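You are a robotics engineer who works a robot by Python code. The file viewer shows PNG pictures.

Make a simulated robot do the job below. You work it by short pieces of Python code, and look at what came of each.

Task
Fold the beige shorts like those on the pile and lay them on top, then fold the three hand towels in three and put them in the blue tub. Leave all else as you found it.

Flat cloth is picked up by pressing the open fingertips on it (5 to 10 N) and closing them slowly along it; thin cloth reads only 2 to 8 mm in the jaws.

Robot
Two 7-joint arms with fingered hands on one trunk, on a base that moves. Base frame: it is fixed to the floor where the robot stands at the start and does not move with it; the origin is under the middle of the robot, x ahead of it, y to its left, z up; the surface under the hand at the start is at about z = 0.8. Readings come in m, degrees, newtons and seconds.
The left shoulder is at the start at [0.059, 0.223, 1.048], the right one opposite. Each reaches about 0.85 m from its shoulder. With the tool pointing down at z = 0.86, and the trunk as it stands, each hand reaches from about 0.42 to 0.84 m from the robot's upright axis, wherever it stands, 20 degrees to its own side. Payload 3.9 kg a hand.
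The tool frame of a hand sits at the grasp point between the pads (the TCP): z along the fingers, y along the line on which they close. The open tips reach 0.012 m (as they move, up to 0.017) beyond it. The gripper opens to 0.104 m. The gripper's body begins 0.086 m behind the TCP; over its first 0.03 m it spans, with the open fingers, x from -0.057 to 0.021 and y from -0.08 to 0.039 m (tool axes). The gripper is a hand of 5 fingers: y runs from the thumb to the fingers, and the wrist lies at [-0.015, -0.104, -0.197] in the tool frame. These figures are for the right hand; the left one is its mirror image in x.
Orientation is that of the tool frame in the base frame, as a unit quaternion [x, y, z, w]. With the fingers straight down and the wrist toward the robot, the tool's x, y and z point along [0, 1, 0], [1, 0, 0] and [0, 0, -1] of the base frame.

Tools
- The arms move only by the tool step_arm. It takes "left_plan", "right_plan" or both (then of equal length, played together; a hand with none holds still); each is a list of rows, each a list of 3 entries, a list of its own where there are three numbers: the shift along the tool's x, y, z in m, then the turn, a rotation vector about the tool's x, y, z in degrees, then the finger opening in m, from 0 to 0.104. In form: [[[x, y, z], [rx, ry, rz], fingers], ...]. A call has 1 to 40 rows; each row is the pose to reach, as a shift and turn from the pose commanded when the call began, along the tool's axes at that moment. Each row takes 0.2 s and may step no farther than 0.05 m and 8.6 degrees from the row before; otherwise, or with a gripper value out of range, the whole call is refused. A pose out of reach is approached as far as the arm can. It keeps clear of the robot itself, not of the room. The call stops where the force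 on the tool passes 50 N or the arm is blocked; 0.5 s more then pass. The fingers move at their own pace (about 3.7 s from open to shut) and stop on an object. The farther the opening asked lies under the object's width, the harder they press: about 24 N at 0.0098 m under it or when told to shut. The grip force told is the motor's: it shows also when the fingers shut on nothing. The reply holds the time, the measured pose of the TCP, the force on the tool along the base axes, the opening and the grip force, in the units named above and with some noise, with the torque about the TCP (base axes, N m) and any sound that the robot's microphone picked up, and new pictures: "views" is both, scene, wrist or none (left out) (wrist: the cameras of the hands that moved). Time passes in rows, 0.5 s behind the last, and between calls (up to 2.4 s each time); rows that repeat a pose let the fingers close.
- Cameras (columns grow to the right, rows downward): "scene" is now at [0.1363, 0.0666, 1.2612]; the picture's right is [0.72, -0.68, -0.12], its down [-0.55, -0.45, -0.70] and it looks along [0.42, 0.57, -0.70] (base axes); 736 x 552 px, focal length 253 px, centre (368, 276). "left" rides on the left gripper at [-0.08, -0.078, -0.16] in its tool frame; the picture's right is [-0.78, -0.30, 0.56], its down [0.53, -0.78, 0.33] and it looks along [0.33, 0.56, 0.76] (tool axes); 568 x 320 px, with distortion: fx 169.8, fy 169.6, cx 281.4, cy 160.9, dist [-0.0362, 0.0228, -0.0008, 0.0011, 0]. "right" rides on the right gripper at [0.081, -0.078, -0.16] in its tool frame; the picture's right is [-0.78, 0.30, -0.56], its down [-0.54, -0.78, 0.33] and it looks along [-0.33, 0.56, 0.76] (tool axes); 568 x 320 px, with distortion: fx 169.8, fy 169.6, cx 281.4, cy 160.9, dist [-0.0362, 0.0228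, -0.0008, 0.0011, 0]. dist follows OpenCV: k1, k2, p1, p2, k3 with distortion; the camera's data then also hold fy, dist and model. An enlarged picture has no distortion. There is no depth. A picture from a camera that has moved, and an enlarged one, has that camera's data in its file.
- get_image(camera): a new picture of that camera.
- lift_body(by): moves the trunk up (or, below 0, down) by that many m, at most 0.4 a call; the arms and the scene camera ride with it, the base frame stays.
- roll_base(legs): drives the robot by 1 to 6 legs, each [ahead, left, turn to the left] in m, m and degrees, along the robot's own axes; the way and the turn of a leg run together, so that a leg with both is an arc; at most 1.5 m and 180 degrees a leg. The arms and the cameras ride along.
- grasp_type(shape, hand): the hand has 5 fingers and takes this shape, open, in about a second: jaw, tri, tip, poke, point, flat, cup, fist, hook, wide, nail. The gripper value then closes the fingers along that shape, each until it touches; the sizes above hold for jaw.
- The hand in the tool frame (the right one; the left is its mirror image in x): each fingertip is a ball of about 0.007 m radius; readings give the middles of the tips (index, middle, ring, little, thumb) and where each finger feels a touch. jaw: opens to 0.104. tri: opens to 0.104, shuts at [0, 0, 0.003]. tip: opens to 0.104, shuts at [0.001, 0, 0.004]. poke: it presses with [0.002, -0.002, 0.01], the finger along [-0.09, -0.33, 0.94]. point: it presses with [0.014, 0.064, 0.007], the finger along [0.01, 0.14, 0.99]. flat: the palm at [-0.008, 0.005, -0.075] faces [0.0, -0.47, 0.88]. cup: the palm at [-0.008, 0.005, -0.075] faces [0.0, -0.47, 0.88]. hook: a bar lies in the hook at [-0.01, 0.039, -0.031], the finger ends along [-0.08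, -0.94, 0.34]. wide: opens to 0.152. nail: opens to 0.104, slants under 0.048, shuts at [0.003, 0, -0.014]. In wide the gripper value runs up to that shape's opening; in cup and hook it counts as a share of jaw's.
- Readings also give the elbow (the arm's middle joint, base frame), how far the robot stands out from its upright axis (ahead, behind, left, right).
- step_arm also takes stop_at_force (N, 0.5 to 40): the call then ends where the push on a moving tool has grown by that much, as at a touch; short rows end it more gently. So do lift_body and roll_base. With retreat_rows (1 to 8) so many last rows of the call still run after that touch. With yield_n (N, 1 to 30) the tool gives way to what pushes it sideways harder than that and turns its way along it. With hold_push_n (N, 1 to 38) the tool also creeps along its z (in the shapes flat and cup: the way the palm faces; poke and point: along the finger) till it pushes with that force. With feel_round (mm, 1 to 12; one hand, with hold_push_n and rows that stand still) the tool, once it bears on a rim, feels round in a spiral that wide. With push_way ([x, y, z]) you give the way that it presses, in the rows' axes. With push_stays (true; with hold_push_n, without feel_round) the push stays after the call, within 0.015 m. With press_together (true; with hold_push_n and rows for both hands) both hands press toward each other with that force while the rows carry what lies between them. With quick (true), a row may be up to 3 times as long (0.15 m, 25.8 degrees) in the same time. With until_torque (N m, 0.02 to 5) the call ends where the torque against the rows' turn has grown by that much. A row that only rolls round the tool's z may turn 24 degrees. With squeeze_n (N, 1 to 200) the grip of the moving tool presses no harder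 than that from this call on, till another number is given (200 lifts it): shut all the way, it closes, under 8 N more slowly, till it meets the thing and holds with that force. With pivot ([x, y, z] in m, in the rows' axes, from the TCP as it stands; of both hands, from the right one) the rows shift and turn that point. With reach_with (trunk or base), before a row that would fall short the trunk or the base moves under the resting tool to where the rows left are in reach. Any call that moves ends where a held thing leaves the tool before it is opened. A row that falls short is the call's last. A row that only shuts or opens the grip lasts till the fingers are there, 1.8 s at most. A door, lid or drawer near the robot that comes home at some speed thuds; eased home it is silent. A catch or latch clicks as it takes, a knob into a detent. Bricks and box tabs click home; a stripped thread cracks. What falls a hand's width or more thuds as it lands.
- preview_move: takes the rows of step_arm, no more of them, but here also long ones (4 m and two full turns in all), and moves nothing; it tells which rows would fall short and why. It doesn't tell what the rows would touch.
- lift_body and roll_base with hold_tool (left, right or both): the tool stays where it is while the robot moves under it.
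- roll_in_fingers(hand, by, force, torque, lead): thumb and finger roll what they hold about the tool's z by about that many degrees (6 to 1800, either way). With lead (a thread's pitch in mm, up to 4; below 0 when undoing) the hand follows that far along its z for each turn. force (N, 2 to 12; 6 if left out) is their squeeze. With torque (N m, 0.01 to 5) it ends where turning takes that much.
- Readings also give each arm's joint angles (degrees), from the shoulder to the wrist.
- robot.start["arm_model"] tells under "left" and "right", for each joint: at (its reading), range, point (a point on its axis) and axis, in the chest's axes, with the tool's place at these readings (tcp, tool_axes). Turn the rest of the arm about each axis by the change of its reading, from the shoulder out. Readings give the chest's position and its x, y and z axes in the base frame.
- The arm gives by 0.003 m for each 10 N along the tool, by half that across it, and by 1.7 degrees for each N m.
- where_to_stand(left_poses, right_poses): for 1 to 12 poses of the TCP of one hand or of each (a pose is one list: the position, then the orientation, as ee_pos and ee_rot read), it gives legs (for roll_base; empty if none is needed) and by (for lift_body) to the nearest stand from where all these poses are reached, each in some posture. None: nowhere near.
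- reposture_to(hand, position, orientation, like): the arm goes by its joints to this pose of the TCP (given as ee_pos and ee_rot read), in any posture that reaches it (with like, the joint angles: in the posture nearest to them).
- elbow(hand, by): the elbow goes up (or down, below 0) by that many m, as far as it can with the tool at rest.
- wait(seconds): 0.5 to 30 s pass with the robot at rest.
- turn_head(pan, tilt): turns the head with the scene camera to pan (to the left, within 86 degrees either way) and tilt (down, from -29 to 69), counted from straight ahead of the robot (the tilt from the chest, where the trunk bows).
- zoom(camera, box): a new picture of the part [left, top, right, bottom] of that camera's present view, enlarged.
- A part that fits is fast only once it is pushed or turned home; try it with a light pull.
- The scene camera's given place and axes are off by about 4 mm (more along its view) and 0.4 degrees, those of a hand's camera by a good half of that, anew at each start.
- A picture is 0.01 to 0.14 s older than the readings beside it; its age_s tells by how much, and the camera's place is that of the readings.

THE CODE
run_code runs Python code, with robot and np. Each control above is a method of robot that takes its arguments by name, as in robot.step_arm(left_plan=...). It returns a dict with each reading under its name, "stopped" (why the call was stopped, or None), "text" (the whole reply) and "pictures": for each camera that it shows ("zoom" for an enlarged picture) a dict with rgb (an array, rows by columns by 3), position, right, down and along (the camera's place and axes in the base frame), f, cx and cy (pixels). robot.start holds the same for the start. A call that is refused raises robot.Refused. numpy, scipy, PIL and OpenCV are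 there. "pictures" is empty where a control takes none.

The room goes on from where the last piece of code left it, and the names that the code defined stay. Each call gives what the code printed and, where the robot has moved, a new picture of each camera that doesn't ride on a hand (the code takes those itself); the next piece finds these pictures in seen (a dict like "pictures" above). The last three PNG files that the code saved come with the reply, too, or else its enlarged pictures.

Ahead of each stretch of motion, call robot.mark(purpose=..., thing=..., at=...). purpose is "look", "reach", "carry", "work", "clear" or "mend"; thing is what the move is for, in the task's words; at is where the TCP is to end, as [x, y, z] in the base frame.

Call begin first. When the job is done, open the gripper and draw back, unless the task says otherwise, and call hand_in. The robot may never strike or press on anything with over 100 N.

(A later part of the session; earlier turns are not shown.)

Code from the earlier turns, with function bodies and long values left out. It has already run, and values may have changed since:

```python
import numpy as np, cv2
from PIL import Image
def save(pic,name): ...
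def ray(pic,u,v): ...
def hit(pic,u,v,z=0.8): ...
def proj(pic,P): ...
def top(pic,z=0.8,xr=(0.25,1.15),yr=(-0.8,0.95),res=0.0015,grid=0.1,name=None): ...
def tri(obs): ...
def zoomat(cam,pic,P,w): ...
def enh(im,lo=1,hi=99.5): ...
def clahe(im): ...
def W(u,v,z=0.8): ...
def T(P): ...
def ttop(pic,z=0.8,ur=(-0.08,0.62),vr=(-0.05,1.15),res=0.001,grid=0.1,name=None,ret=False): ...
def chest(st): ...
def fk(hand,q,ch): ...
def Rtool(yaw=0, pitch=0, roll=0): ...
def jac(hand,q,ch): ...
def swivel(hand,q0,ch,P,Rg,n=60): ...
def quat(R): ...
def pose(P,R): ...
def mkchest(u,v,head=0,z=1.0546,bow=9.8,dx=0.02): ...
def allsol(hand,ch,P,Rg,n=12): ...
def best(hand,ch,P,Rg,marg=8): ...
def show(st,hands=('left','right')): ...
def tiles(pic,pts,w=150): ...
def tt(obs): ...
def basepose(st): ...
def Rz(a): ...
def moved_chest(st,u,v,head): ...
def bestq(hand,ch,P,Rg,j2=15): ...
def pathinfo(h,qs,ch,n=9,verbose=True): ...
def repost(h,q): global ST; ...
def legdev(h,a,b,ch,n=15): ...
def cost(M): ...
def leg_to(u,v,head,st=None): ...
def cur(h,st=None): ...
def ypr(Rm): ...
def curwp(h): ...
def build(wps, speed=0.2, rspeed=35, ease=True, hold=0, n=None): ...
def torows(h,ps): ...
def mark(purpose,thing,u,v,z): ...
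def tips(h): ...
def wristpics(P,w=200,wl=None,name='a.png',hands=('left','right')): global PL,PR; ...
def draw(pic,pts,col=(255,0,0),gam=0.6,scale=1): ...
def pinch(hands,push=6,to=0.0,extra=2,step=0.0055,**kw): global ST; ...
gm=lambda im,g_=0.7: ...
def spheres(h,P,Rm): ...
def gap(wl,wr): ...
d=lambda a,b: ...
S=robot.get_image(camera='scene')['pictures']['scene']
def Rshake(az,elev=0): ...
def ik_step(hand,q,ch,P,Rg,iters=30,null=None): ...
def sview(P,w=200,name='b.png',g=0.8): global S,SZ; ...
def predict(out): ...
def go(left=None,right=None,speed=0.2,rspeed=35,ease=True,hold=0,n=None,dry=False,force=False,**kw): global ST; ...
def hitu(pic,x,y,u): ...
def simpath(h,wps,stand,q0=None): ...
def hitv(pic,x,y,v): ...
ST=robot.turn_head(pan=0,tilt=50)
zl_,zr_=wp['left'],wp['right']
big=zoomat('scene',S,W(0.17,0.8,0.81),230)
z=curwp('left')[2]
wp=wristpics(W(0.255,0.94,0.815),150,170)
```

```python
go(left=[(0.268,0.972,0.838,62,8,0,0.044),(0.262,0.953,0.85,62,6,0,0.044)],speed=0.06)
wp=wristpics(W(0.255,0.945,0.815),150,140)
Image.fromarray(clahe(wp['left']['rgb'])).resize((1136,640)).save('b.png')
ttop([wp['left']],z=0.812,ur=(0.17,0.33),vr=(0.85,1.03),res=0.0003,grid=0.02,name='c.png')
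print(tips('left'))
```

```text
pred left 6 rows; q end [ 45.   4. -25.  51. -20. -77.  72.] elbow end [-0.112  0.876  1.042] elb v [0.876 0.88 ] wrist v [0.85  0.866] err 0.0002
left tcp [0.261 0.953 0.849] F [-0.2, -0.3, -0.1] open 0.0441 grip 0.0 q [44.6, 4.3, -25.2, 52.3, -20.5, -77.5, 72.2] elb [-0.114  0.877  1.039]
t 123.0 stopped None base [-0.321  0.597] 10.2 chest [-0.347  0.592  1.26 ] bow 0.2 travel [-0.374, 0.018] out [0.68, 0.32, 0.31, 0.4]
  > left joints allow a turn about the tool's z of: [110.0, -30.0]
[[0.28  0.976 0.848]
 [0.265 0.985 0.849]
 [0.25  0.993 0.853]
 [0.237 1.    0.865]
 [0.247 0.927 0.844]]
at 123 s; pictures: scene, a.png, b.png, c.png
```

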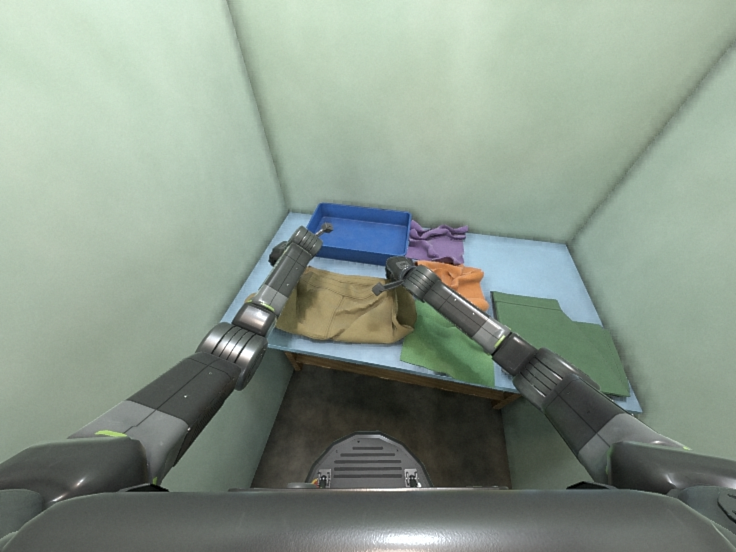

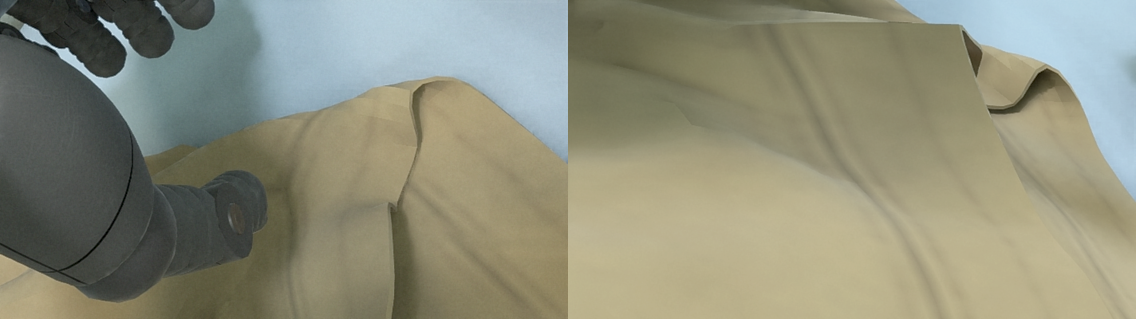

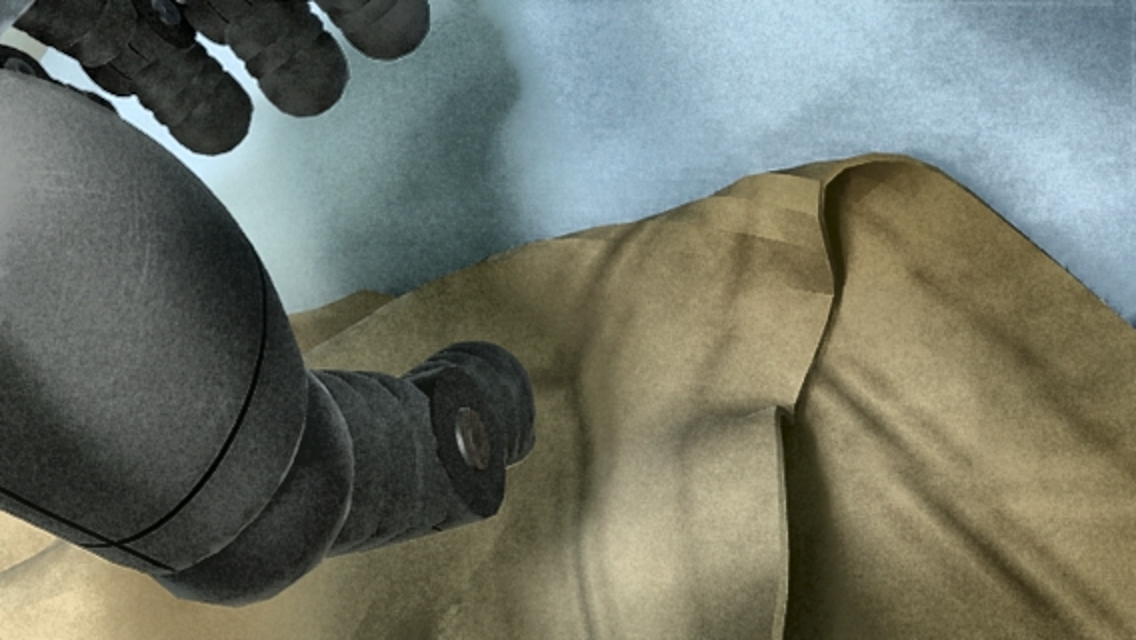

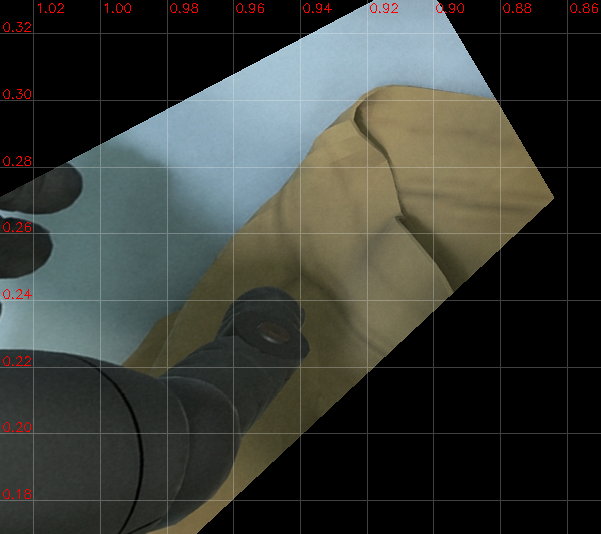

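```python
go(left=[(0.263,0.929,0.845,62,5,0,0.044)],speed=0.06)
go(left=[(0.263,0.929,0.808,62,5,0,0.044)],speed=0.03,ease=False,stop_at_force=3)
z=curwp('left')[2]
go(left=[(0.268,0.952,z-0.002,62,3,0,0.044)],speed=0.025,ease=False,hold_push_n=4)
wp0=wristpics(W(0.26,0.94,0.815),150,140,name='b.png')
pinch(('left',),push=5)
print(tips('left')); show(ST,('right',))
wp=wristpics(W(0.265,0.95,0.815),130,140)
```

```text
pred left 4 rows; q end [ 45.   2. -26.  50. -21. -78.  73.] elbow end [-0.108  0.863  1.042] elb v [0.863 0.873] wrist v [0.829 0.846] err 0.0001
left tcp [0.264 0.929 0.846] F [-0.4, 0.3, 0.1] open 0.0441 grip 0.1 q [45.1, 1.8, -25.5, 50.8, -21.1, -78.3, 73.4] elb [-0.11   0.864  1.041]
t 124.1 stopped None base [-0.321  0.597] 10.2 chest [-0.347  0.591  1.26 ] bow 0.2 travel [-0.374, 0.018] out [0.68, 0.32, 0.29, 0.4]
  > left joints allow a turn about the tool's z of: [120.0, -20.0]
 pred left 7 rows; q end [ 46.   1. -26.  42. -22. -71.  77.] elbow end [-0.105  0.855  1.044] elb v [0.855 0.861] wrist v [0.829 0.829] err 0.0001
left tcp [0.264 0.929 0.818] F [-0.5, -0.1, 1.8] open 0.0441 grip 0.1 q [45.3, 0.9, -25.6, 44.8, -22.0, -73.5, 76.1] elb [-0.108  0.858  1.042]
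t 126.1 stopped stopped in row 7 (left hand): the force on the tool changed by as much as was asked; the commanded pose now lies on the row's line, as far along as the tool got base [-0.321  0.597] 10.2 chest [-0.347  0.592  1.26 ] bow 0.2 travel [-0.374, 0.018] out [0.68, 0.32, 0.29, 0.4]
  > left joints allow a turn about the tool's z of: [110.0, -20.0]
  > stopped in row 7 (left hand): the force on the tool changed by as much as was asked; the commanded pose now lies on the row's line, as far along as the tool got
 pred left 5 rows; q end [ 48.   2. -24.  40. -19. -70.  74.] elbow end [-0.099  0.867  1.054] elb v [0.859 0.867] wrist v [0.835 0.858] err 0.0001
left tcp [0.267 0.951 0.816] F [0.2, -2.1, 3.0] open 0.0441 grip 0.0 q [47.8, 2.1, -23.7, 40.2, -19.3, -70.5, 73.3] elb [-0.1    0.868  1.053]
t 127.9 stopped None base [-0.321  0.596] 10.2 chest [-0.348  0.591  1.26 ] bow 0.2 travel [-0.374, 0.018] out [0.69, 0.32, 0.31, 0.4]
  > left joints allow a turn about the tool's z of: [100.0, -10.0]
left tcp [0.269 0.951 0.811] F [0.2, -2.2, 4.8] open 0.0063 grip 23.6 q [48.2, 1.8, -23.7, 38.4, -19.5, -69.3, 73.9] elb [-0.098  0.866  1.055]
t 133.6 stopped None base [-0.321  0.596] 10.2 chest [-0.348  0.591  1.26 ] bow 0.2 travel [-0.374, 0.018] out [0.68, 0.32, 0.3, 0.4]
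  > left joints allow a turn about the tool's z of: [100.0, -10.0]
[[0.277 0.959 0.807]
 [0.263 0.963 0.81 ]
 [0.247 0.97  0.811]
 [0.235 0.978 0.824]
 [0.267 0.949 0.811]]
right tcp [0.272 0.625 0.835] F [-0.1, 1.1, -0.4] open 0.0 grip 24.1 q [37.0, 20.1, -52.6, 78.5, 9.7, -45.2, 39.9] elb [-0.058  0.318  1.017]
t 133.6 stopped None base [-0.321  0.596] 10.2 chest [-0.348  0.591  1.26 ] bow 0.2 travel [-0.374, 0.018] out [0.68, 0.32, 0.3, 0.4]
  > left joints allow a turn about the tool's z of: [100.0, -10.0]
at 134 s; pictures: scene, b.png, a.png
```

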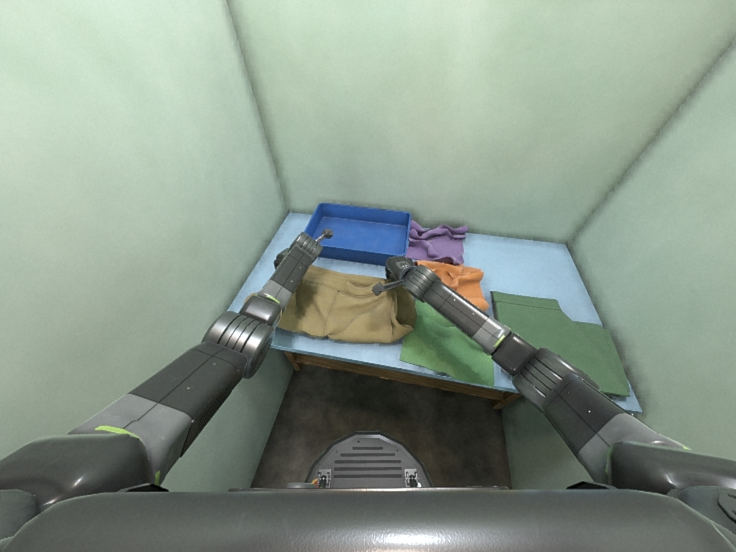

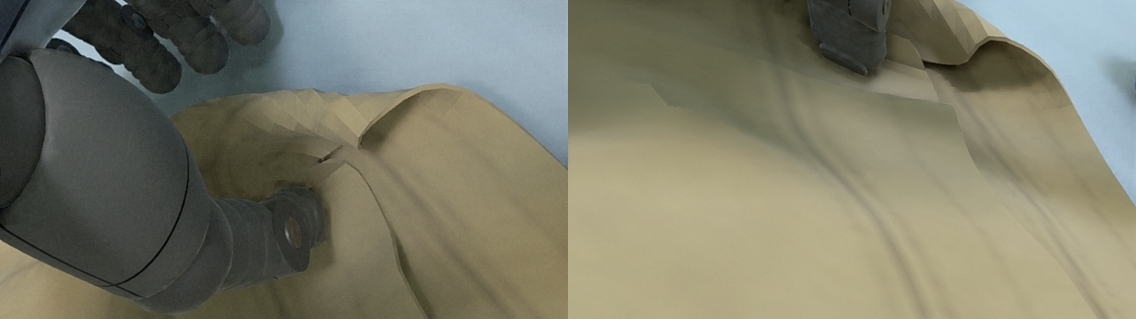

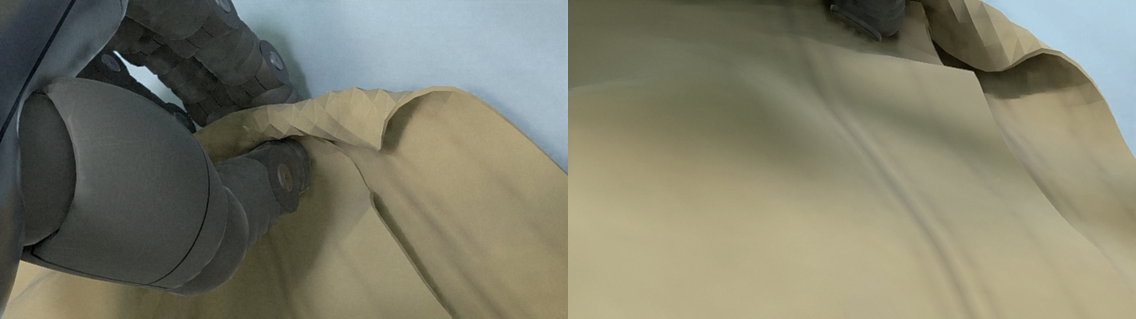

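```python
mark('work','beige shorts',0.33,0.945,1.35)
wl=[(0.26,0.945,0.87,52,10,0,0),(0.22,0.943,1.02,25,35,0,0),(0.25,0.943,1.2,8,55,0,0),(0.32,0.943,1.35,3,68,0,0)]
wr=[(0.262,0.627,0.885,25,18,0,0),(0.22,0.626,1.025,25,35,0,0),(0.25,0.625,1.205,25,55,0,0),(0.32,0.625,1.355,25,68,0,0)]
go(left=wl,right=wr,speed=0.16)
sview((0.32,0.78,1.13),300)
wp=wristpics(W(0.29,0.75,1.2),568)
```

```text
pred left 20 rows; q end [ 61.  32. -29.  91.   9. -34.  37.] elbow end [-0.127  1.024  1.139] elb v [0.87 1.04] wrist v [0.845 0.946] err 0.0002
  WALL/TABLE RISK
 pred right 20 rows; q end [ 62.  22. -36. 103.   0. -47.  43.] elbow end [0.026 0.315 1.129] elb v [0.271 0.315] wrist v [0.517 0.548] err 0.0002
Traceback (most recent call last):
  File "code62", line 5, in <module>
    go(left=wl,right=wr,speed=0.16)
    ~~^^^^^^^^^^^^^^^^^^^^^^^^^^^^^
  File "code49", line 21, in go
    if not (okk and safe) and not force: raise RuntimeError('NOT MOVED')
                                         ^^^^^^^^^^^^^^^^^^^^^^^^^^^^^^^
RuntimeError: NOT MOVED
at 134 s; pictures: scene
```

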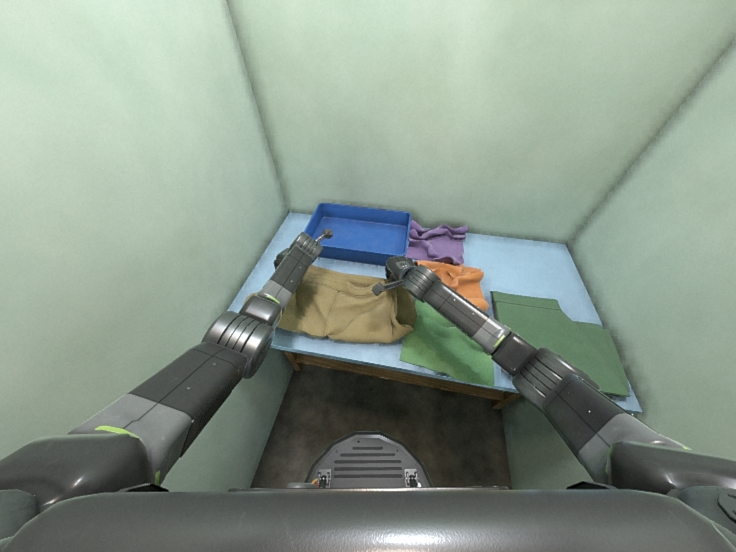

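```python
wl=[(0.262,0.945,0.87,56,10,0,0),(0.26,0.94,1.02,40,35,0,0),(0.32,0.938,1.2,28,55,0,0),(0.38,0.938,1.35,20,68,0,0)]
wr=[(0.262,0.627,0.885,25,18,0,0),(0.26,0.623,1.025,25,35,0,0),(0.32,0.62,1.205,25,55,0,0),(0.38,0.62,1.355,25,68,0,0)]
go(left=wl,right=wr,speed=0.16)
sview((0.38,0.78,1.13),280)
wp=wristpics(W(0.29,0.75,1.2),568)
```

```text
pred left 20 rows; q end [ 68.  18. -34.  76. -22. -43.  52.] elbow end [-0.072  0.958  1.158] elb v [0.869 0.963] wrist v [0.823 0.876] err 0.0002
 pred right 20 rows; q end [ 66.  21. -37.  89.   3. -36.  42.] elbow end [0.036 0.324 1.148] elb v [0.276 0.324] wrist v [0.512 0.548] err 0.0002
left tcp [0.378 0.939 1.348] F [-0.1, -0.4, -2.0] open 0.0018 grip 24.5 q [67.8, 18.3, -34.2, 76.7, -22.3, -44.2, 52.7] elb [-0.074  0.962  1.156]
right tcp [0.378 0.62  1.356] F [0.0, 0.2, -1.8] open 0.0 grip 23.6 q [65.4, 21.0, -35.6, 89.7, 3.0, -36.7, 40.6] elb [0.033 0.327 1.145]
t 138.9 stopped None base [-0.321  0.597] 10.2 chest [-0.346  0.592  1.26 ] bow 0.3 travel [-0.374, 0.018] out [0.77, 0.31, 0.39, 0.41]
  > left joints allow a turn about the tool's z of: [60.0, -110.0]
  > right joints allow a turn about the tool's z of: [190.0, -40.0]
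Traceback (most recent call last):
  File "code63", line 6, in <module>
    wp=wristpics(W(0.29,0.75,1.2),568)
  File "code27", line 9, in wristpics
    z=zoomat(h,p,Ph,(wl or w) if h=='left' else w); out[h]=z; ims.append(z['rgb'])
  File "code7", line 5, in zoomat
    return robot.zoom(camera=cam,box=[float(x0),float(y0),float(x0+w),float(y0+h)])['pictures']['zoom']
           ~~~~~~~~~~^^^^^^^^^^^^^^^^^^^^^^^^^^^^^^^^^^^^^^^^^^^^^^^^^^^^^^^^^^^^^^
Refused: NaN is not a number from 0 to 568
at 140 s; pictures: scene, b.png
```

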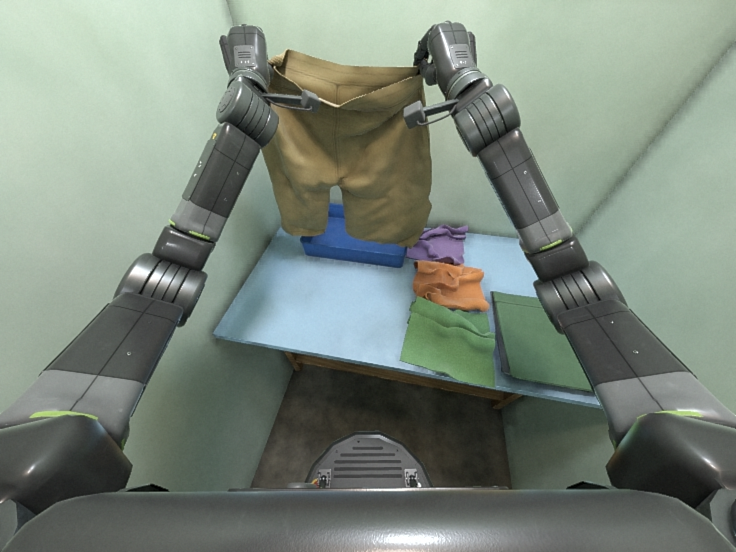

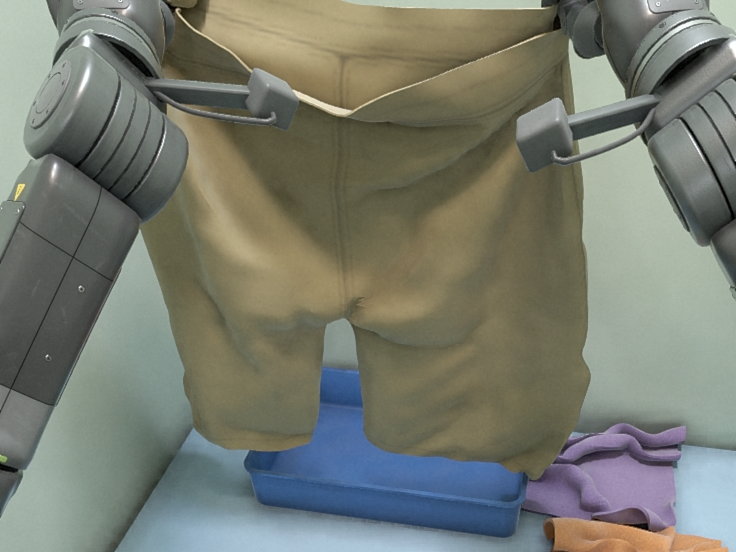

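```python
wp=wristpics({'left':cur('left')[0],'right':cur('right')[0]},150)
PLf=robot.get_image(camera='left')['pictures']['left']; PRf=robot.get_image(camera='right')['pictures']['right']
Image.fromarray(np.hstack([gm(PLf['rgb']),gm(PRf['rgb'])])).save('b.png')
for n,uv in [('seam',(345,57)),('hemR in',(368,441)),('hemR out',(540,479)),('hemL in',(310,446)),('hemL out',(195,430)),('crotch',(340,320)),('front c',(347,113))]:
    print(n,hitu(SZ,*uv,0.38))
```

```text
seam [0.38  0.787 1.311]
hemR in [0.38  0.794 0.913]
hemR out [0.38  0.574 0.884]
hemL in [0.38  0.873 0.892]
hemL out [0.38  1.03  0.896]
crotch [0.38  0.814 1.078]
front c [0.38  0.789 1.272]
at 143 s; pictures: a.png, b.png
```

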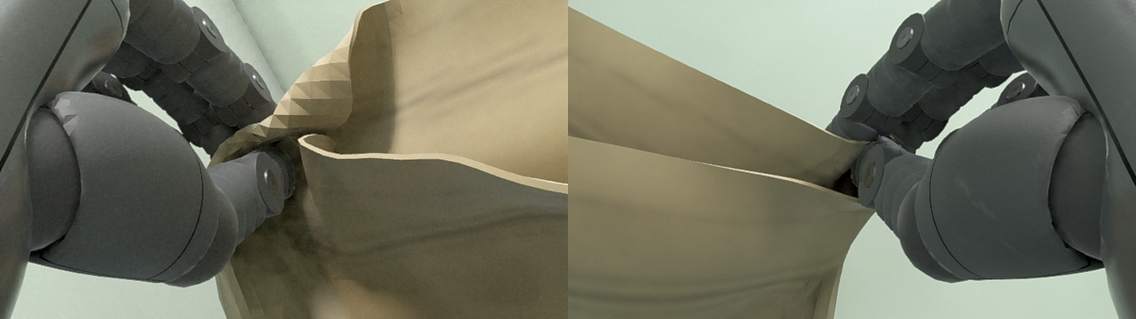

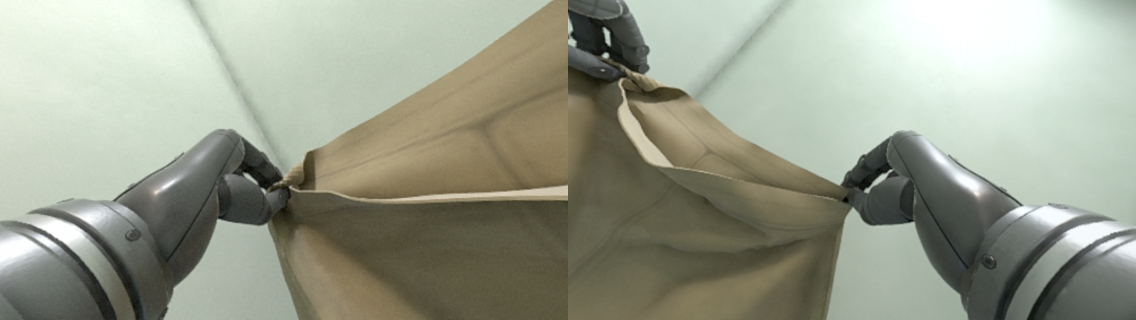

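```python
mark('work','beige shorts',0.04,0.615,0.825)
wr=[(0.425,0.615,1.31,25,66,0,0),(0.42,0.615,1.20,25,60,0,0),(0.33,0.615,1.15,25,52,0,0),(0.20,0.615,1.10,25,42,0,0),(0.105,0.615,0.99,25,30,0,0),(0.07,0.615,0.88,25,22,0,0),(0.04,0.615,0.825,25,20,0,0)]
wl=[(0.425,0.936,1.285,20,66,0,0),(0.42,0.936,1.17,18,60,0,0),(0.335,0.936,1.12,16,52,0,0),(0.215,0.936,1.075,14,42,0,0),(0.13,0.936,0.975,8,30,0,0),(0.10,0.936,0.875,0,20,0,0),(0.07,0.936,0.832,-8,14,0,0)]
go(left=wl,right=wr,speed=0.16,dry=True)
```

```text
pred left 26 rows; q end [ 17.  60. -49. 107.  17. -30.  45.] elbow end [-0.334  1.098  1.093] elb v [0.931 1.098] wrist v [0.874 0.972] err 0.0003
  WALL/TABLE RISK
 pred right 26 rows; q end [  3.  27. -55. 117. -26. -58.  56.] elbow end [-0.214  0.249  0.962] elb v [0.249 0.332] wrist v [0.507 0.531] err 0.0002
dry True False
at 143 s; pictures: scene
```

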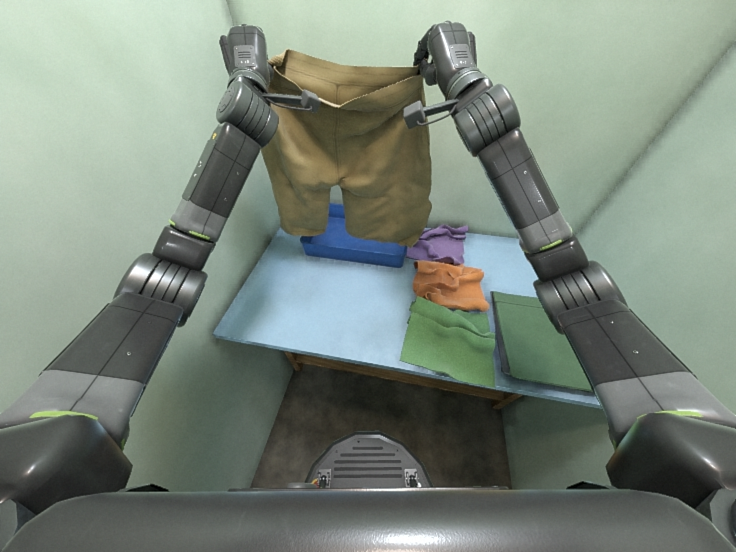

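```python
def elbow_options(h,wps,speed=0.16,step=2):
    ch=chest(ST); q0=np.array(ST[h+'_joint angles']); p,Rm,pts,_=fk(h,q0,ch); z0=pts[3][2]
    out=build({h:wps},speed)[h]
    for q in swivel(h,q0,ch,p,Rm,14)[::step]:
        e0=T(fk(h,q,ch)[2][3]); qq=q.copy(); ev=[];em=0;j2=[]
        for P,R_,_ in out:
            qq,e=ik_step(h,qq,ch,P,R_,15); ev.append(T(fk(h,qq,ch)[2][3])[1]); em=max(em,e); j2.append(qq[1])
        print('by %.3f'%(e0[2]-z0),np.round(q),'v0 %.3f'%e0[1],'path v %.3f..%.3f'%(min(ev),max(ev)),'J2min %.0f'%min(j2),'end',np.round(qq),'err %.3f'%em)
elbow_options('left',wl)
```

```text
by 0.149 [ 99.  33. -93.  77.  -9. -54.  97.] v0 1.025 path v 0.990..1.126 J2min 25 end [  69.   63. -116.  107.  -14.  -29.  101.] err 0.000
by 0.126 [ 94.  33. -84.  77. -11. -53.  91.] v0 1.025 path v 0.990..1.126 J2min 25 end [  62.   64. -107.  107.  -10.  -28.   93.] err 0.000
by 0.103 [ 89.  32. -76.  77. -13. -52.  85.] v0 1.022 path v 0.988..1.125 J2min 25 end [ 55.  65. -97. 107.  -6. -28.  86.] err 0.000
by 0.081 [ 84.  30. -67.  77. -15. -51.  79.] v0 1.016 path v 0.982..1.122 J2min 23 end [ 47.  65. -88. 107.  -2. -27.  79.] err 0.000
by 0.059 [ 79.  28. -59.  77. -17. -50.  73.] v0 1.007 path v 0.974..1.118 J2min 22 end [ 39.  65. -79. 107.   3. -27.  71.] err 0.000
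by 0.037 [ 75.  26. -50.  77. -19. -48.  67.] v0 0.995 path v 0.962..1.114 J2min 19 end [ 32.  64. -69. 107.   7. -28.  63.] err 0.000
by 0.018 [ 71.  22. -42.  77. -21. -46.  60.] v0 0.979 path v 0.948..1.107 J2min 16 end [ 24.  62. -59. 107.  12. -28.  54.] err 0.000
by 0.000 [ 68.  18. -34.  77. -22. -44.  53.] v0 0.961 path v 0.931..1.098 J2min 13 end [ 17.  60. -49. 107.  17. -30.  45.] err 0.000
by -0.015 [ 65.  14. -27.  77. -23. -42.  45.] v0 0.939 path v 0.910..1.085 J2min 9 end [ 10.  56. -39. 107.  22. -31.  35.] err 0.000
by -0.027 [ 63.   9. -19.  77. -24. -40.  38.] v0 0.915 path v 0.888..1.067 J2min 4 end [  5.  51. -30. 107.  27. -34.  24.] err 0.000
by -0.034 [ 62.   4. -12.  77. -24. -38.  30.] v0 0.890 path v 0.864..1.044 J2min -0 end [  1.  45. -21. 107.  31. -38.  14.] err 0.000
by -0.038 [ 61.  -1.  -6.  77. -24. -35.  21.] v0 0.864 path v 0.842..1.015 J2min -4 end [ -2.  38. -13. 107.  34. -42.   4.] err 0.000
by -0.039 [ 61.  -5.   1.  77. -23. -33.  13.] v0 0.839 path v 0.822..0.979 J2min -9 end [ -4.  31.  -6. 107.  35. -46.  -6.] err 0.000
by -0.036 [ 61. -10.   7.  77. -22. -31.   4.] v0 0.815 path v 0.805..0.940 J2min -12 end [ -4.  23.   1. 107.  36. -51. -16.] err 0.000
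by -0.030 [ 62. -14.  13.  77. -20. -30.  -5.] v0 0.792 path v 0.789..0.898 J2min -15 end [ -4.  14.   7. 107.  35. -57. -25.] err 0.000
at 143 s; pictures: none, as the robot has not moved
```

```python
go(left=wl[:3],right=wr[:3],speed=0.16)
elbow_options('left',wl[3:])
sview((0.35,0.78,0.95),260)
```

```text
pred left 11 rows; q end [ 46.  26. -36.  87. -18. -44.  57.] elbow end [-0.15   0.988  1.062] elb v [0.931 0.988] wrist v [0.874 0.89 ] err 0.0002
 pred right 11 rows; q end [ 44.  25. -38. 101.  -1. -42.  42.] elbow end [-0.026  0.292  1.053] elb v [0.292 0.332] wrist v [0.507 0.511] err 0.0002
left tcp [0.334 0.937 1.119] F [0.1, -0.6, -1.2] open 0.0018 grip 24.2 q [46.2, 26.2, -37.0, 87.5, -18.4, -45.0, 57.5] elb [-0.152  0.99   1.064]
right tcp [0.33  0.614 1.15 ] F [0.2, 0.7, -1.2] open 0.0 grip 24.1 q [44.7, 25.8, -38.4, 101.4, -0.8, -42.4, 43.3] elb [-0.029  0.289  1.057]
t 145.3 stopped None base [-0.321  0.597] 10.2 chest [-0.347  0.592  1.26 ] bow 0.2 travel [-0.374, 0.018] out [0.73, 0.31, 0.44, 0.43]
  > left joints allow a turn about the tool's z of: [60.0, -170.0]
  > right joints allow a turn about the tool's z of: [80.0, -50.0]
by -0.052 [ 37.  -8.   7.  87. -10. -34.  -2.] v0 0.811 path v 0.813..0.905 J2min -7 end [ -4.  16.   6. 107.  35. -56. -23.] err 0.000
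by -0.055 [ 37.  -3.   1.  87. -12. -35.   7.] v0 0.837 path v 0.840..0.947 J2min -2 end [ -4.  24.  -0. 107.  36. -51. -14.] err 0.000
by -0.055 [ 37.   2.  -5.  87. -14. -37.  16.] v0 0.863 path v 0.868..0.986 J2min 3 end [ -4.  32.  -8. 107.  35. -46.  -5.] err 0.000
by -0.051 [ 37.   7. -10.  87. -16. -38.  25.] v0 0.890 path v 0.896..1.021 J2min 8 end [ -2.  40. -15. 107.  33. -41.   6.] err 0.000
by -0.044 [ 39.  12. -17.  87. -17. -40.  33.] v0 0.917 path v 0.924..1.049 J2min 14 end [  2.  46. -23. 107.  30. -37.  16.] err 0.000
by -0.032 [ 41.  17. -23.  87. -18. -41.  42.] v0 0.943 path v 0.951..1.071 J2min 19 end [  6.  52. -32. 107.  26. -34.  26.] err 0.000
by -0.018 [ 43.  22. -30.  87. -18. -43.  50.] v0 0.967 path v 0.976..1.087 J2min 24 end [ 11.  56. -41. 107.  22. -31.  36.] err 0.000
by 0.000 [ 46.  26. -37.  88. -18. -45.  58.] v0 0.989 path v 0.998..1.099 J2min 28 end [ 18.  60. -50. 107.  17. -29.  46.] err 0.000
by 0.020 [ 50.  30. -45.  88. -18. -47.  65.] v0 1.008 path v 1.017..1.107 J2min 32 end [ 24.  62. -59. 107.  13. -28.  54.] err 0.000
by 0.041 [ 54.  33. -52.  88. -18. -48.  72.] v0 1.023 path v 1.033..1.113 J2min 36 end [ 31.  64. -68. 107.   8. -28.  62.] err 0.000
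by 0.063 [ 59.  36. -61.  88. -17. -50.  78.] v0 1.035 path v 1.045..1.117 J2min 38 end [ 38.  65. -77. 107.   4. -27.  70.] err 0.000
by 0.086 [ 65.  38. -69.  88. -16. -51.  85.] v0 1.045 path v 1.054..1.121 J2min 40 end [ 45.  65. -86. 107.  -1. -27.  77.] err 0.000
by 0.109 [ 70.  39. -78.  88. -15. -53.  91.] v0 1.051 path v 1.060..1.124 J2min 42 end [ 52.  65. -95. 107.  -5. -27.  84.] err 0.000
by 0.132 [ 76.  40. -86.  88. -14. -54.  96.] v0 1.054 path v 1.063..1.126 J2min 42 end [  59.   65. -104.  107.   -9.  -28.   91.] err 0.000
by 0.155 [ 82.  40. -95.  88. -12. -55. 102.] v0 1.055 path v 1.064..1.126 J2min 42 end [  66.   64. -112.  107.  -13.  -28.   98.] err 0.000
at 146 s; pictures: scene, b.png
```

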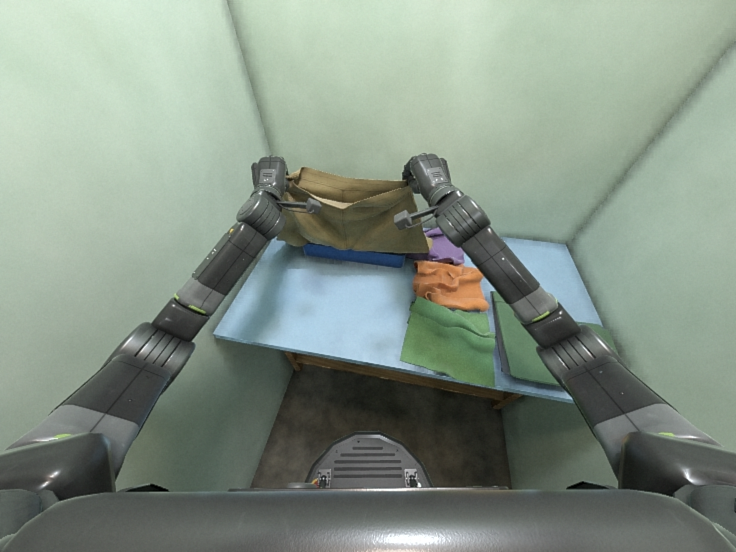

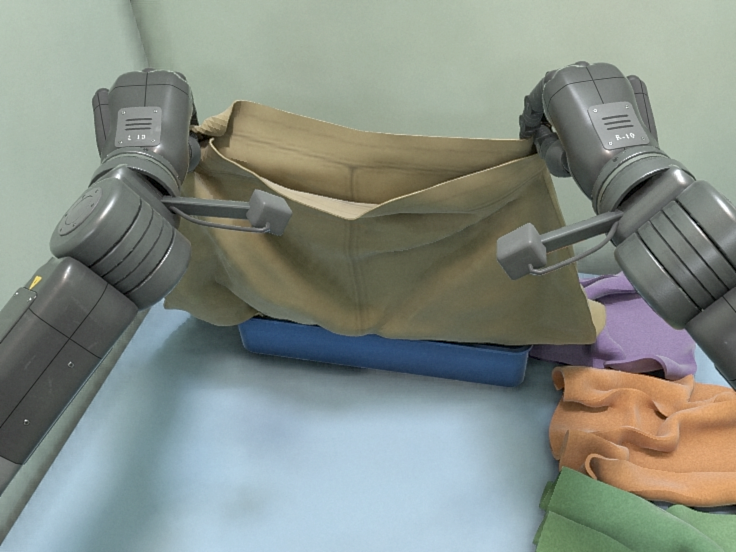

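```python
ST=robot.elbow(hand='left',by=-0.056); show(ST,('left',))
go(left=wl[3:],right=wr[3:],speed=0.14)
sview((0.25,0.78,0.82),260)
wp=wristpics({'left':cur('left')[0],'right':cur('right')[0]},260)
```

```text
left tcp [0.335 0.936 1.12 ] F [-0.3, -0.7, -1.4] open 0.0018 grip 23.8 q [37.3, 6.0, -9.4, 87.5, -15.5, -37.9, 22.8] elb [-0.146  0.887  1.013]
t 147.3 stopped None base [-0.321  0.597] 10.2 chest [-0.347  0.592  1.26 ] bow 0.2 travel [-0.374, 0.018] out [0.73, 0.31, 0.31, 0.43]
 pred left 19 rows; q end [ -2.  38. -14. 107.  34. -42.   4.] elbow end [-0.376  1.014  1.001] elb v [0.89  1.014] wrist v [0.89  0.972] err 0.0003
  WALL/TABLE RISK
 pred right 19 rows; q end [  5.  28. -56. 117. -26. -58.  57.] elbow end [-0.21   0.248  0.964] elb v [0.248 0.286] wrist v [0.509 0.531] err 0.0003
Traceback (most recent call last):
  File "code68", line 3, in <module>
    go(left=wl[3:],right=wr[3:],speed=0.14)
    ~~^^^^^^^^^^^^^^^^^^^^^^^^^^^^^^^^^^^^^
  File "code49", line 21, in go
    if not (okk and safe) and not force: raise RuntimeError('NOT MOVED')
                                         ^^^^^^^^^^^^^^^^^^^^^^^^^^^^^^^
RuntimeError: NOT MOVED
at 147 s; pictures: scene
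```

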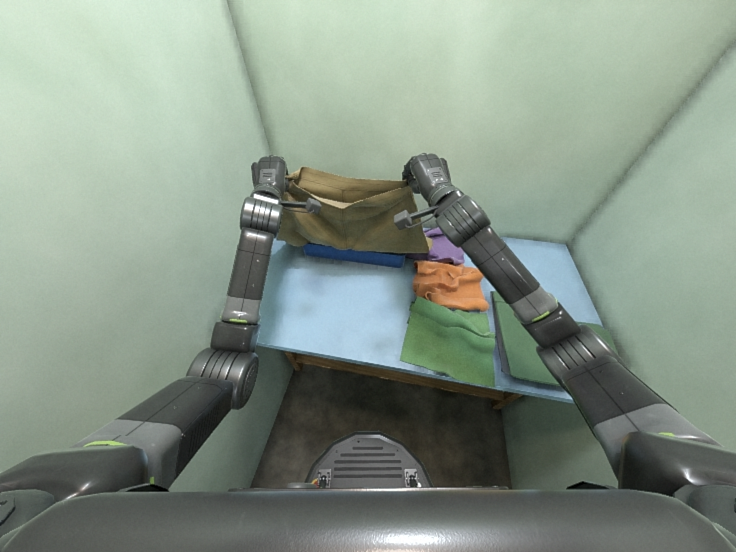

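```python
wl2=[(0.215,0.936,1.075,16,42,0,0),(0.13,0.936,0.975,13,30,0,0),(0.10,0.936,0.875,10,20,0,0),(0.07,0.936,0.832,8,14,0,0)]
go(left=wl2,right=wr[3:],speed=0.14)
sview((0.25,0.78,0.82),260)
wp=wristpics({'left':cur('left')[0],'right':cur('right')[0]},260)
```

```text
pred left 19 rows; q end [ -5.  24.  -7. 110.  11. -51.  16.] elbow end [-0.38   0.944  0.96 ] elb v [0.89  0.944] wrist v [0.89 0.93] err 0.0003
 pred right 19 rows; q end [  5.  28. -56. 117. -26. -58.  57.] elbow end [-0.21   0.248  0.964] elb v [0.248 0.286] wrist v [0.509 0.531] err 0.0003
left tcp [0.071 0.936 0.832] F [0.4, -0.8, 0.0] open 0.0018 grip 24.0 q [-3.9, 28.5, -11.5, 110.3, 9.6, -50.1, 22.5] elb [-0.378  0.968  0.97 ]
right tcp [0.04  0.614 0.826] F [0.2, 0.2, -0.2] open 0.0 grip 24.3 q [4.2, 28.2, -55.0, 117.3, -25.2, -57.2, 56.4] elb [-0.213  0.246  0.965]
t 152.4 stopped None base [-0.321  0.597] 10.2 chest [-0.35   0.592  1.259] bow 0.1 travel [-0.374, 0.018] out [0.49, 0.32, 0.45, 0.44]
  > left joints allow a turn about the tool's z of: [230.0, -60.0]
  > right joints allow a turn about the tool's z of: [50.0, -100.0]
at 153 s; pictures: scene, b.png, a.png
```

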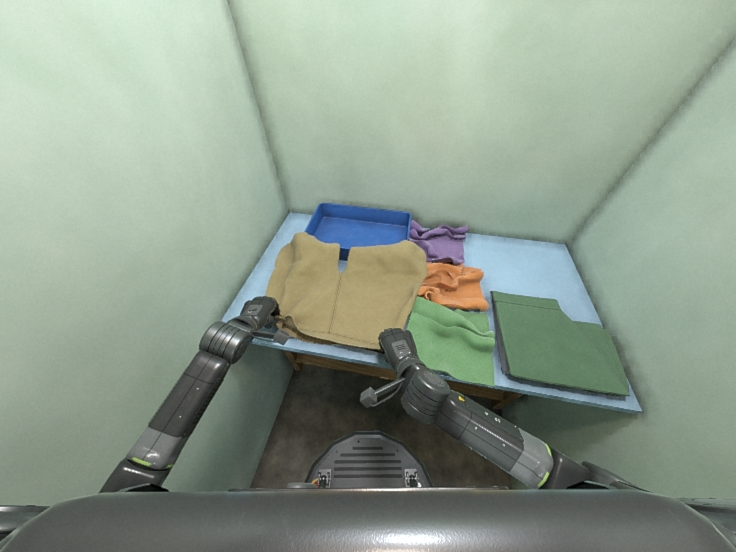

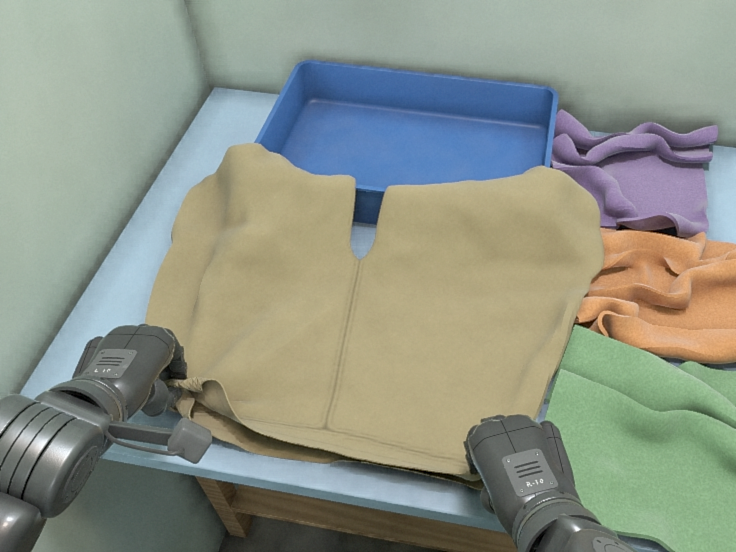

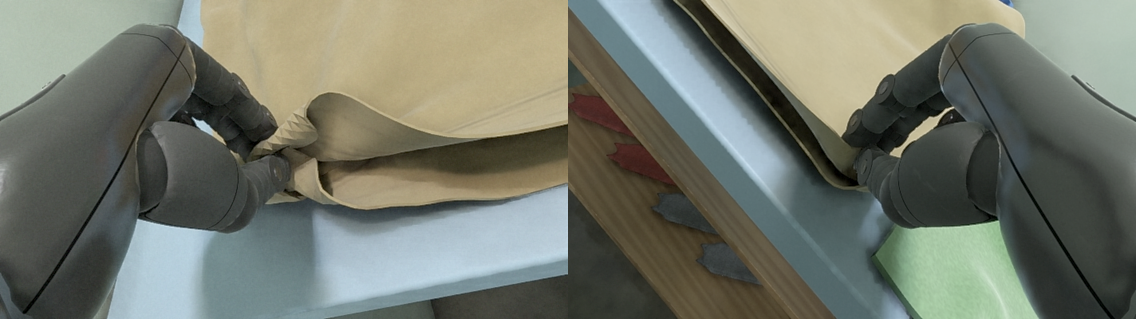

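```python
zz=zoomat('scene',S,W(0.06,0.78,0.81),190)
ttop([S,SZ,zz],z=0.808,ur=(-0.06,0.5),vr=(0.45,1.12),res=0.0007,grid=0.05,name='a.png')
ttop([wp['right']],z=0.806,ur=(-0.04,0.14),vr=(0.54,0.76),res=0.0004,grid=0.02,name='b.png')
```

```text
at 153 s; pictures: a.png, b.png
```

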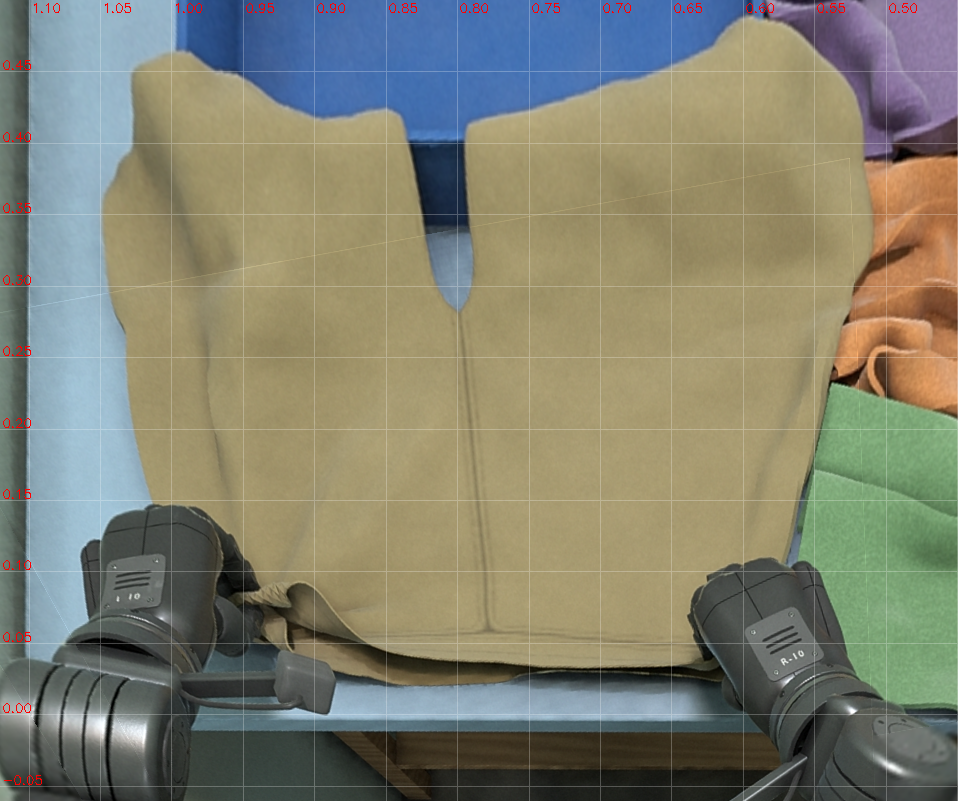

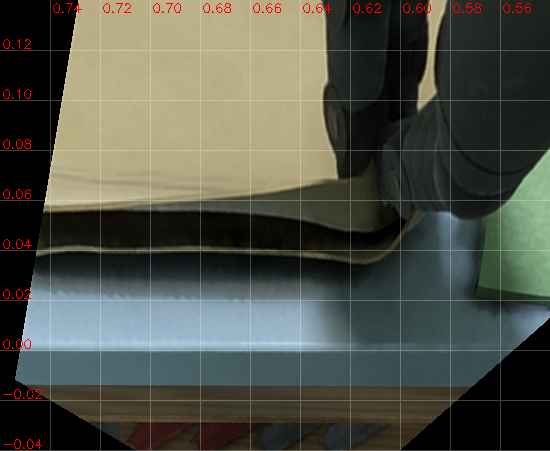

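```python
go(left=[(0.016,0.936,0.830,8,12,0,0)],right=[(-0.016,0.614,0.820,25,20,0,0)],speed=0.06)
go(right=[(-0.016,0.614,0.820,25,20,0,0.018),(-0.035,0.605,0.835,27,22,0,0.03),(-0.01,0.52,0.90,35,25,0,0.045),(0.03,0.45,0.93,40,28,0,0.05)],speed=0.12)
sview((0.15,0.78,0.82),260)
ttop([S,SZ],z=0.808,ur=(-0.08,0.5),vr=(0.45,1.12),res=0.0007,grid=0.05,name='a.png')
```

```text
pred left 7 rows; q end [-13.  32.  -8. 118.  11. -51.  24.] elbow end [-0.427  0.976  0.984] elb v [0.969 0.976] wrist v [0.93  0.931] err 0.0002
 pred right 7 rows; q end [ -3.  28. -58. 121. -35. -59.  59.] elbow end [-0.253  0.242  0.961] elb v [0.242 0.247] wrist v [0.529 0.53 ] err 0.0002
left tcp [0.015 0.936 0.83 ] F [0.4, -0.4, 0.0] open 0.0018 grip 23.6 q [-13.4, 31.6, -8.1, 118.0, 10.5, -51.1, 23.8] elb [-0.426  0.976  0.983]
right tcp [-0.017  0.614  0.821] F [0.7, 0.3, -0.3] open 0.0 grip 23.8 q [-3.1, 28.1, -58.0, 121.3, -34.2, -59.2, 59.0] elb [-0.252  0.241  0.963]
t 154.4 stopped None base [-0.321  0.597] 10.2 chest [-0.351  0.592  1.26 ] bow 0.0 travel [-0.374, 0.018] out [0.43, 0.32, 0.47, 0.44]
  > left joints allow a turn about the tool's z of: [270.0, -60.0]
  > right joints allow a turn about the tool's z of: [30.0, -110.0]
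 pred right 16 rows; q end [-12.  77. -36. 136. -31. -27.  86.] elbow end [-0.217  0.065  1.173] elb v [0.065 0.242] wrist v [0.32 0.53] err 0.0002
  WALL/TABLE RISK
Traceback (most recent call last):
  File "code71", line 3, in <module>
    go(right=[(-0.016,0.614,0.820,25,20,0,0.018),(-0.035,0.605,0.835,27,22,0,0.03),(-0.01,0.52,0.90,35,25,0,0.045),(0.03,0.45,0.93,40,28,0,0.05)],speed=0.12)
    ~~^^^^^^^^^^^^^^^^^^^^^^^^^^^^^^^^^^^^^^^^^^^^^^^^^^^^^^^^^^^^^^^^^^^^^^^^^^^^^^^^^^^^^^^^^^^^^^^^^^^^^^^^^^^^^^^^^^^^^^^^^^^^^^^^^^^^^^^^^^^^^^^^^^^^^^^
  File "code49", line 21, in go
    if not (okk and safe) and not force: raise RuntimeError('NOT MOVED')
                                         ^^^^^^^^^^^^^^^^^^^^^^^^^^^^^^^
RuntimeError: NOT MOVED
at 155 s; pictures: scene
```

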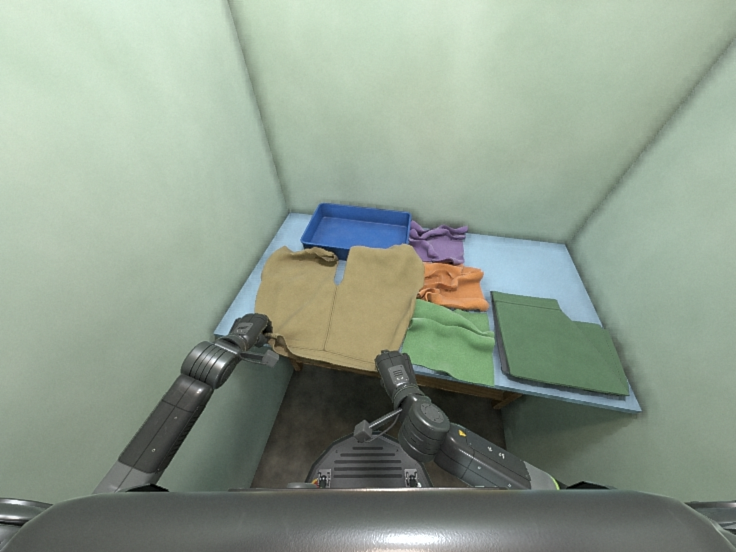

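```python
wrp=[(-0.016,0.614,0.820,25,20,0,0.018),(-0.033,0.607,0.835,24,20,0,0.03),(0.01,0.55,0.89,15,20,0,0.045),(0.09,0.46,0.92,5,20,0,0.05)]
elbow_options('right',wrp)
print(gap((0.016,0.622,0.825,-65,0,0),wrp[-1]),gap((0.016,0.68,0.93,-50,0,0),wrp[-1]))
sview((0.15,0.78,0.82),260)
```

```text
by 0.084 [  43.   33. -110.  121.  -26.  -82.   98.] v0 0.253 path v 0.138..0.256 J2min 32 end [ 54.  59. -98. 135.  -9. -81.  99.] err 0.000
by 0.068 [  36.   34. -102.  121.  -28.  -79.   93.] v0 0.241 path v 0.134..0.244 J2min 34 end [ 46.  59. -88. 135. -10. -80.  95.] err 0.000
by 0.053 [ 30.  35. -95. 121. -30. -76.  87.] v0 0.233 path v 0.133..0.235 J2min 35 end [ 37.  59. -79. 135. -11. -79.  90.] err 0.000
by 0.040 [ 23.  35. -87. 121. -31. -73.  82.] v0 0.228 path v 0.133..0.230 J2min 35 end [ 29.  58. -70. 135. -11. -78.  85.] err 0.000
by 0.028 [ 16.  35. -80. 121. -33. -70.  76.] v0 0.225 path v 0.136..0.228 J2min 34 end [ 21.  56. -61. 135. -12. -77.  80.] err 0.000
by 0.017 [  9.  33. -72. 121. -34. -66.  71.] v0 0.227 path v 0.142..0.229 J2min 33 end [ 13.  52. -52. 135. -13. -76.  74.] err 0.000
by 0.008 [  3.  31. -65. 121. -34. -63.  65.] v0 0.231 path v 0.153..0.234 J2min 30 end [  6.  48. -43. 135. -13. -75.  67.] err 0.000
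by 0.000 [ -3.  28. -58. 121. -34. -59.  59.] v0 0.240 path v 0.169..0.242 J2min 28 end [  0.  43. -35. 135. -13. -73.  60.] err 0.000
by -0.006 [ -9.  25. -51. 121. -34. -55.  52.] v0 0.252 path v 0.191..0.254 J2min 24 end [ -5.  37. -28. 135. -13. -71.  52.] err 0.000
by -0.009 [-14.  20. -45. 121. -33. -52.  45.] v0 0.268 path v 0.218..0.270 J2min 20 end [ -8.  30. -22. 135. -13. -70.  44.] err 0.000
by -0.010 [-18.  16. -40. 121. -31. -48.  38.] v0 0.287 path v 0.248..0.290 J2min 15 end [-11.  23. -17. 135. -13. -68.  36.] err 0.000
by -0.009 [-22.  11. -35. 121. -29. -45.  30.] v0 0.309 path v 0.280..0.312 J2min 10 end [-13.  17. -13. 135. -12. -66.  28.] err 0.000
by -0.005 [-25.   6. -31. 121. -26. -42.  22.] v0 0.333 path v 0.314..0.336 J2min 5 end [-14.  10.  -9. 135. -11. -65.  20.] err 0.000
by 0.000 [-28.   1. -27. 121. -23. -39.  13.] v0 0.358 path v 0.348..0.365 J2min -1 end [-15.   3.  -6. 135. -10. -63.  12.] err 0.000
by 0.007 [-31.  -4. -23. 121. -18. -37.   4.] v0 0.382 path v 0.383..0.396 J2min -7 end [-16.  -3.  -2. 135.  -9. -62.   5.] err 0.000
0.083 0.107
at 155 s; pictures: b.png
```

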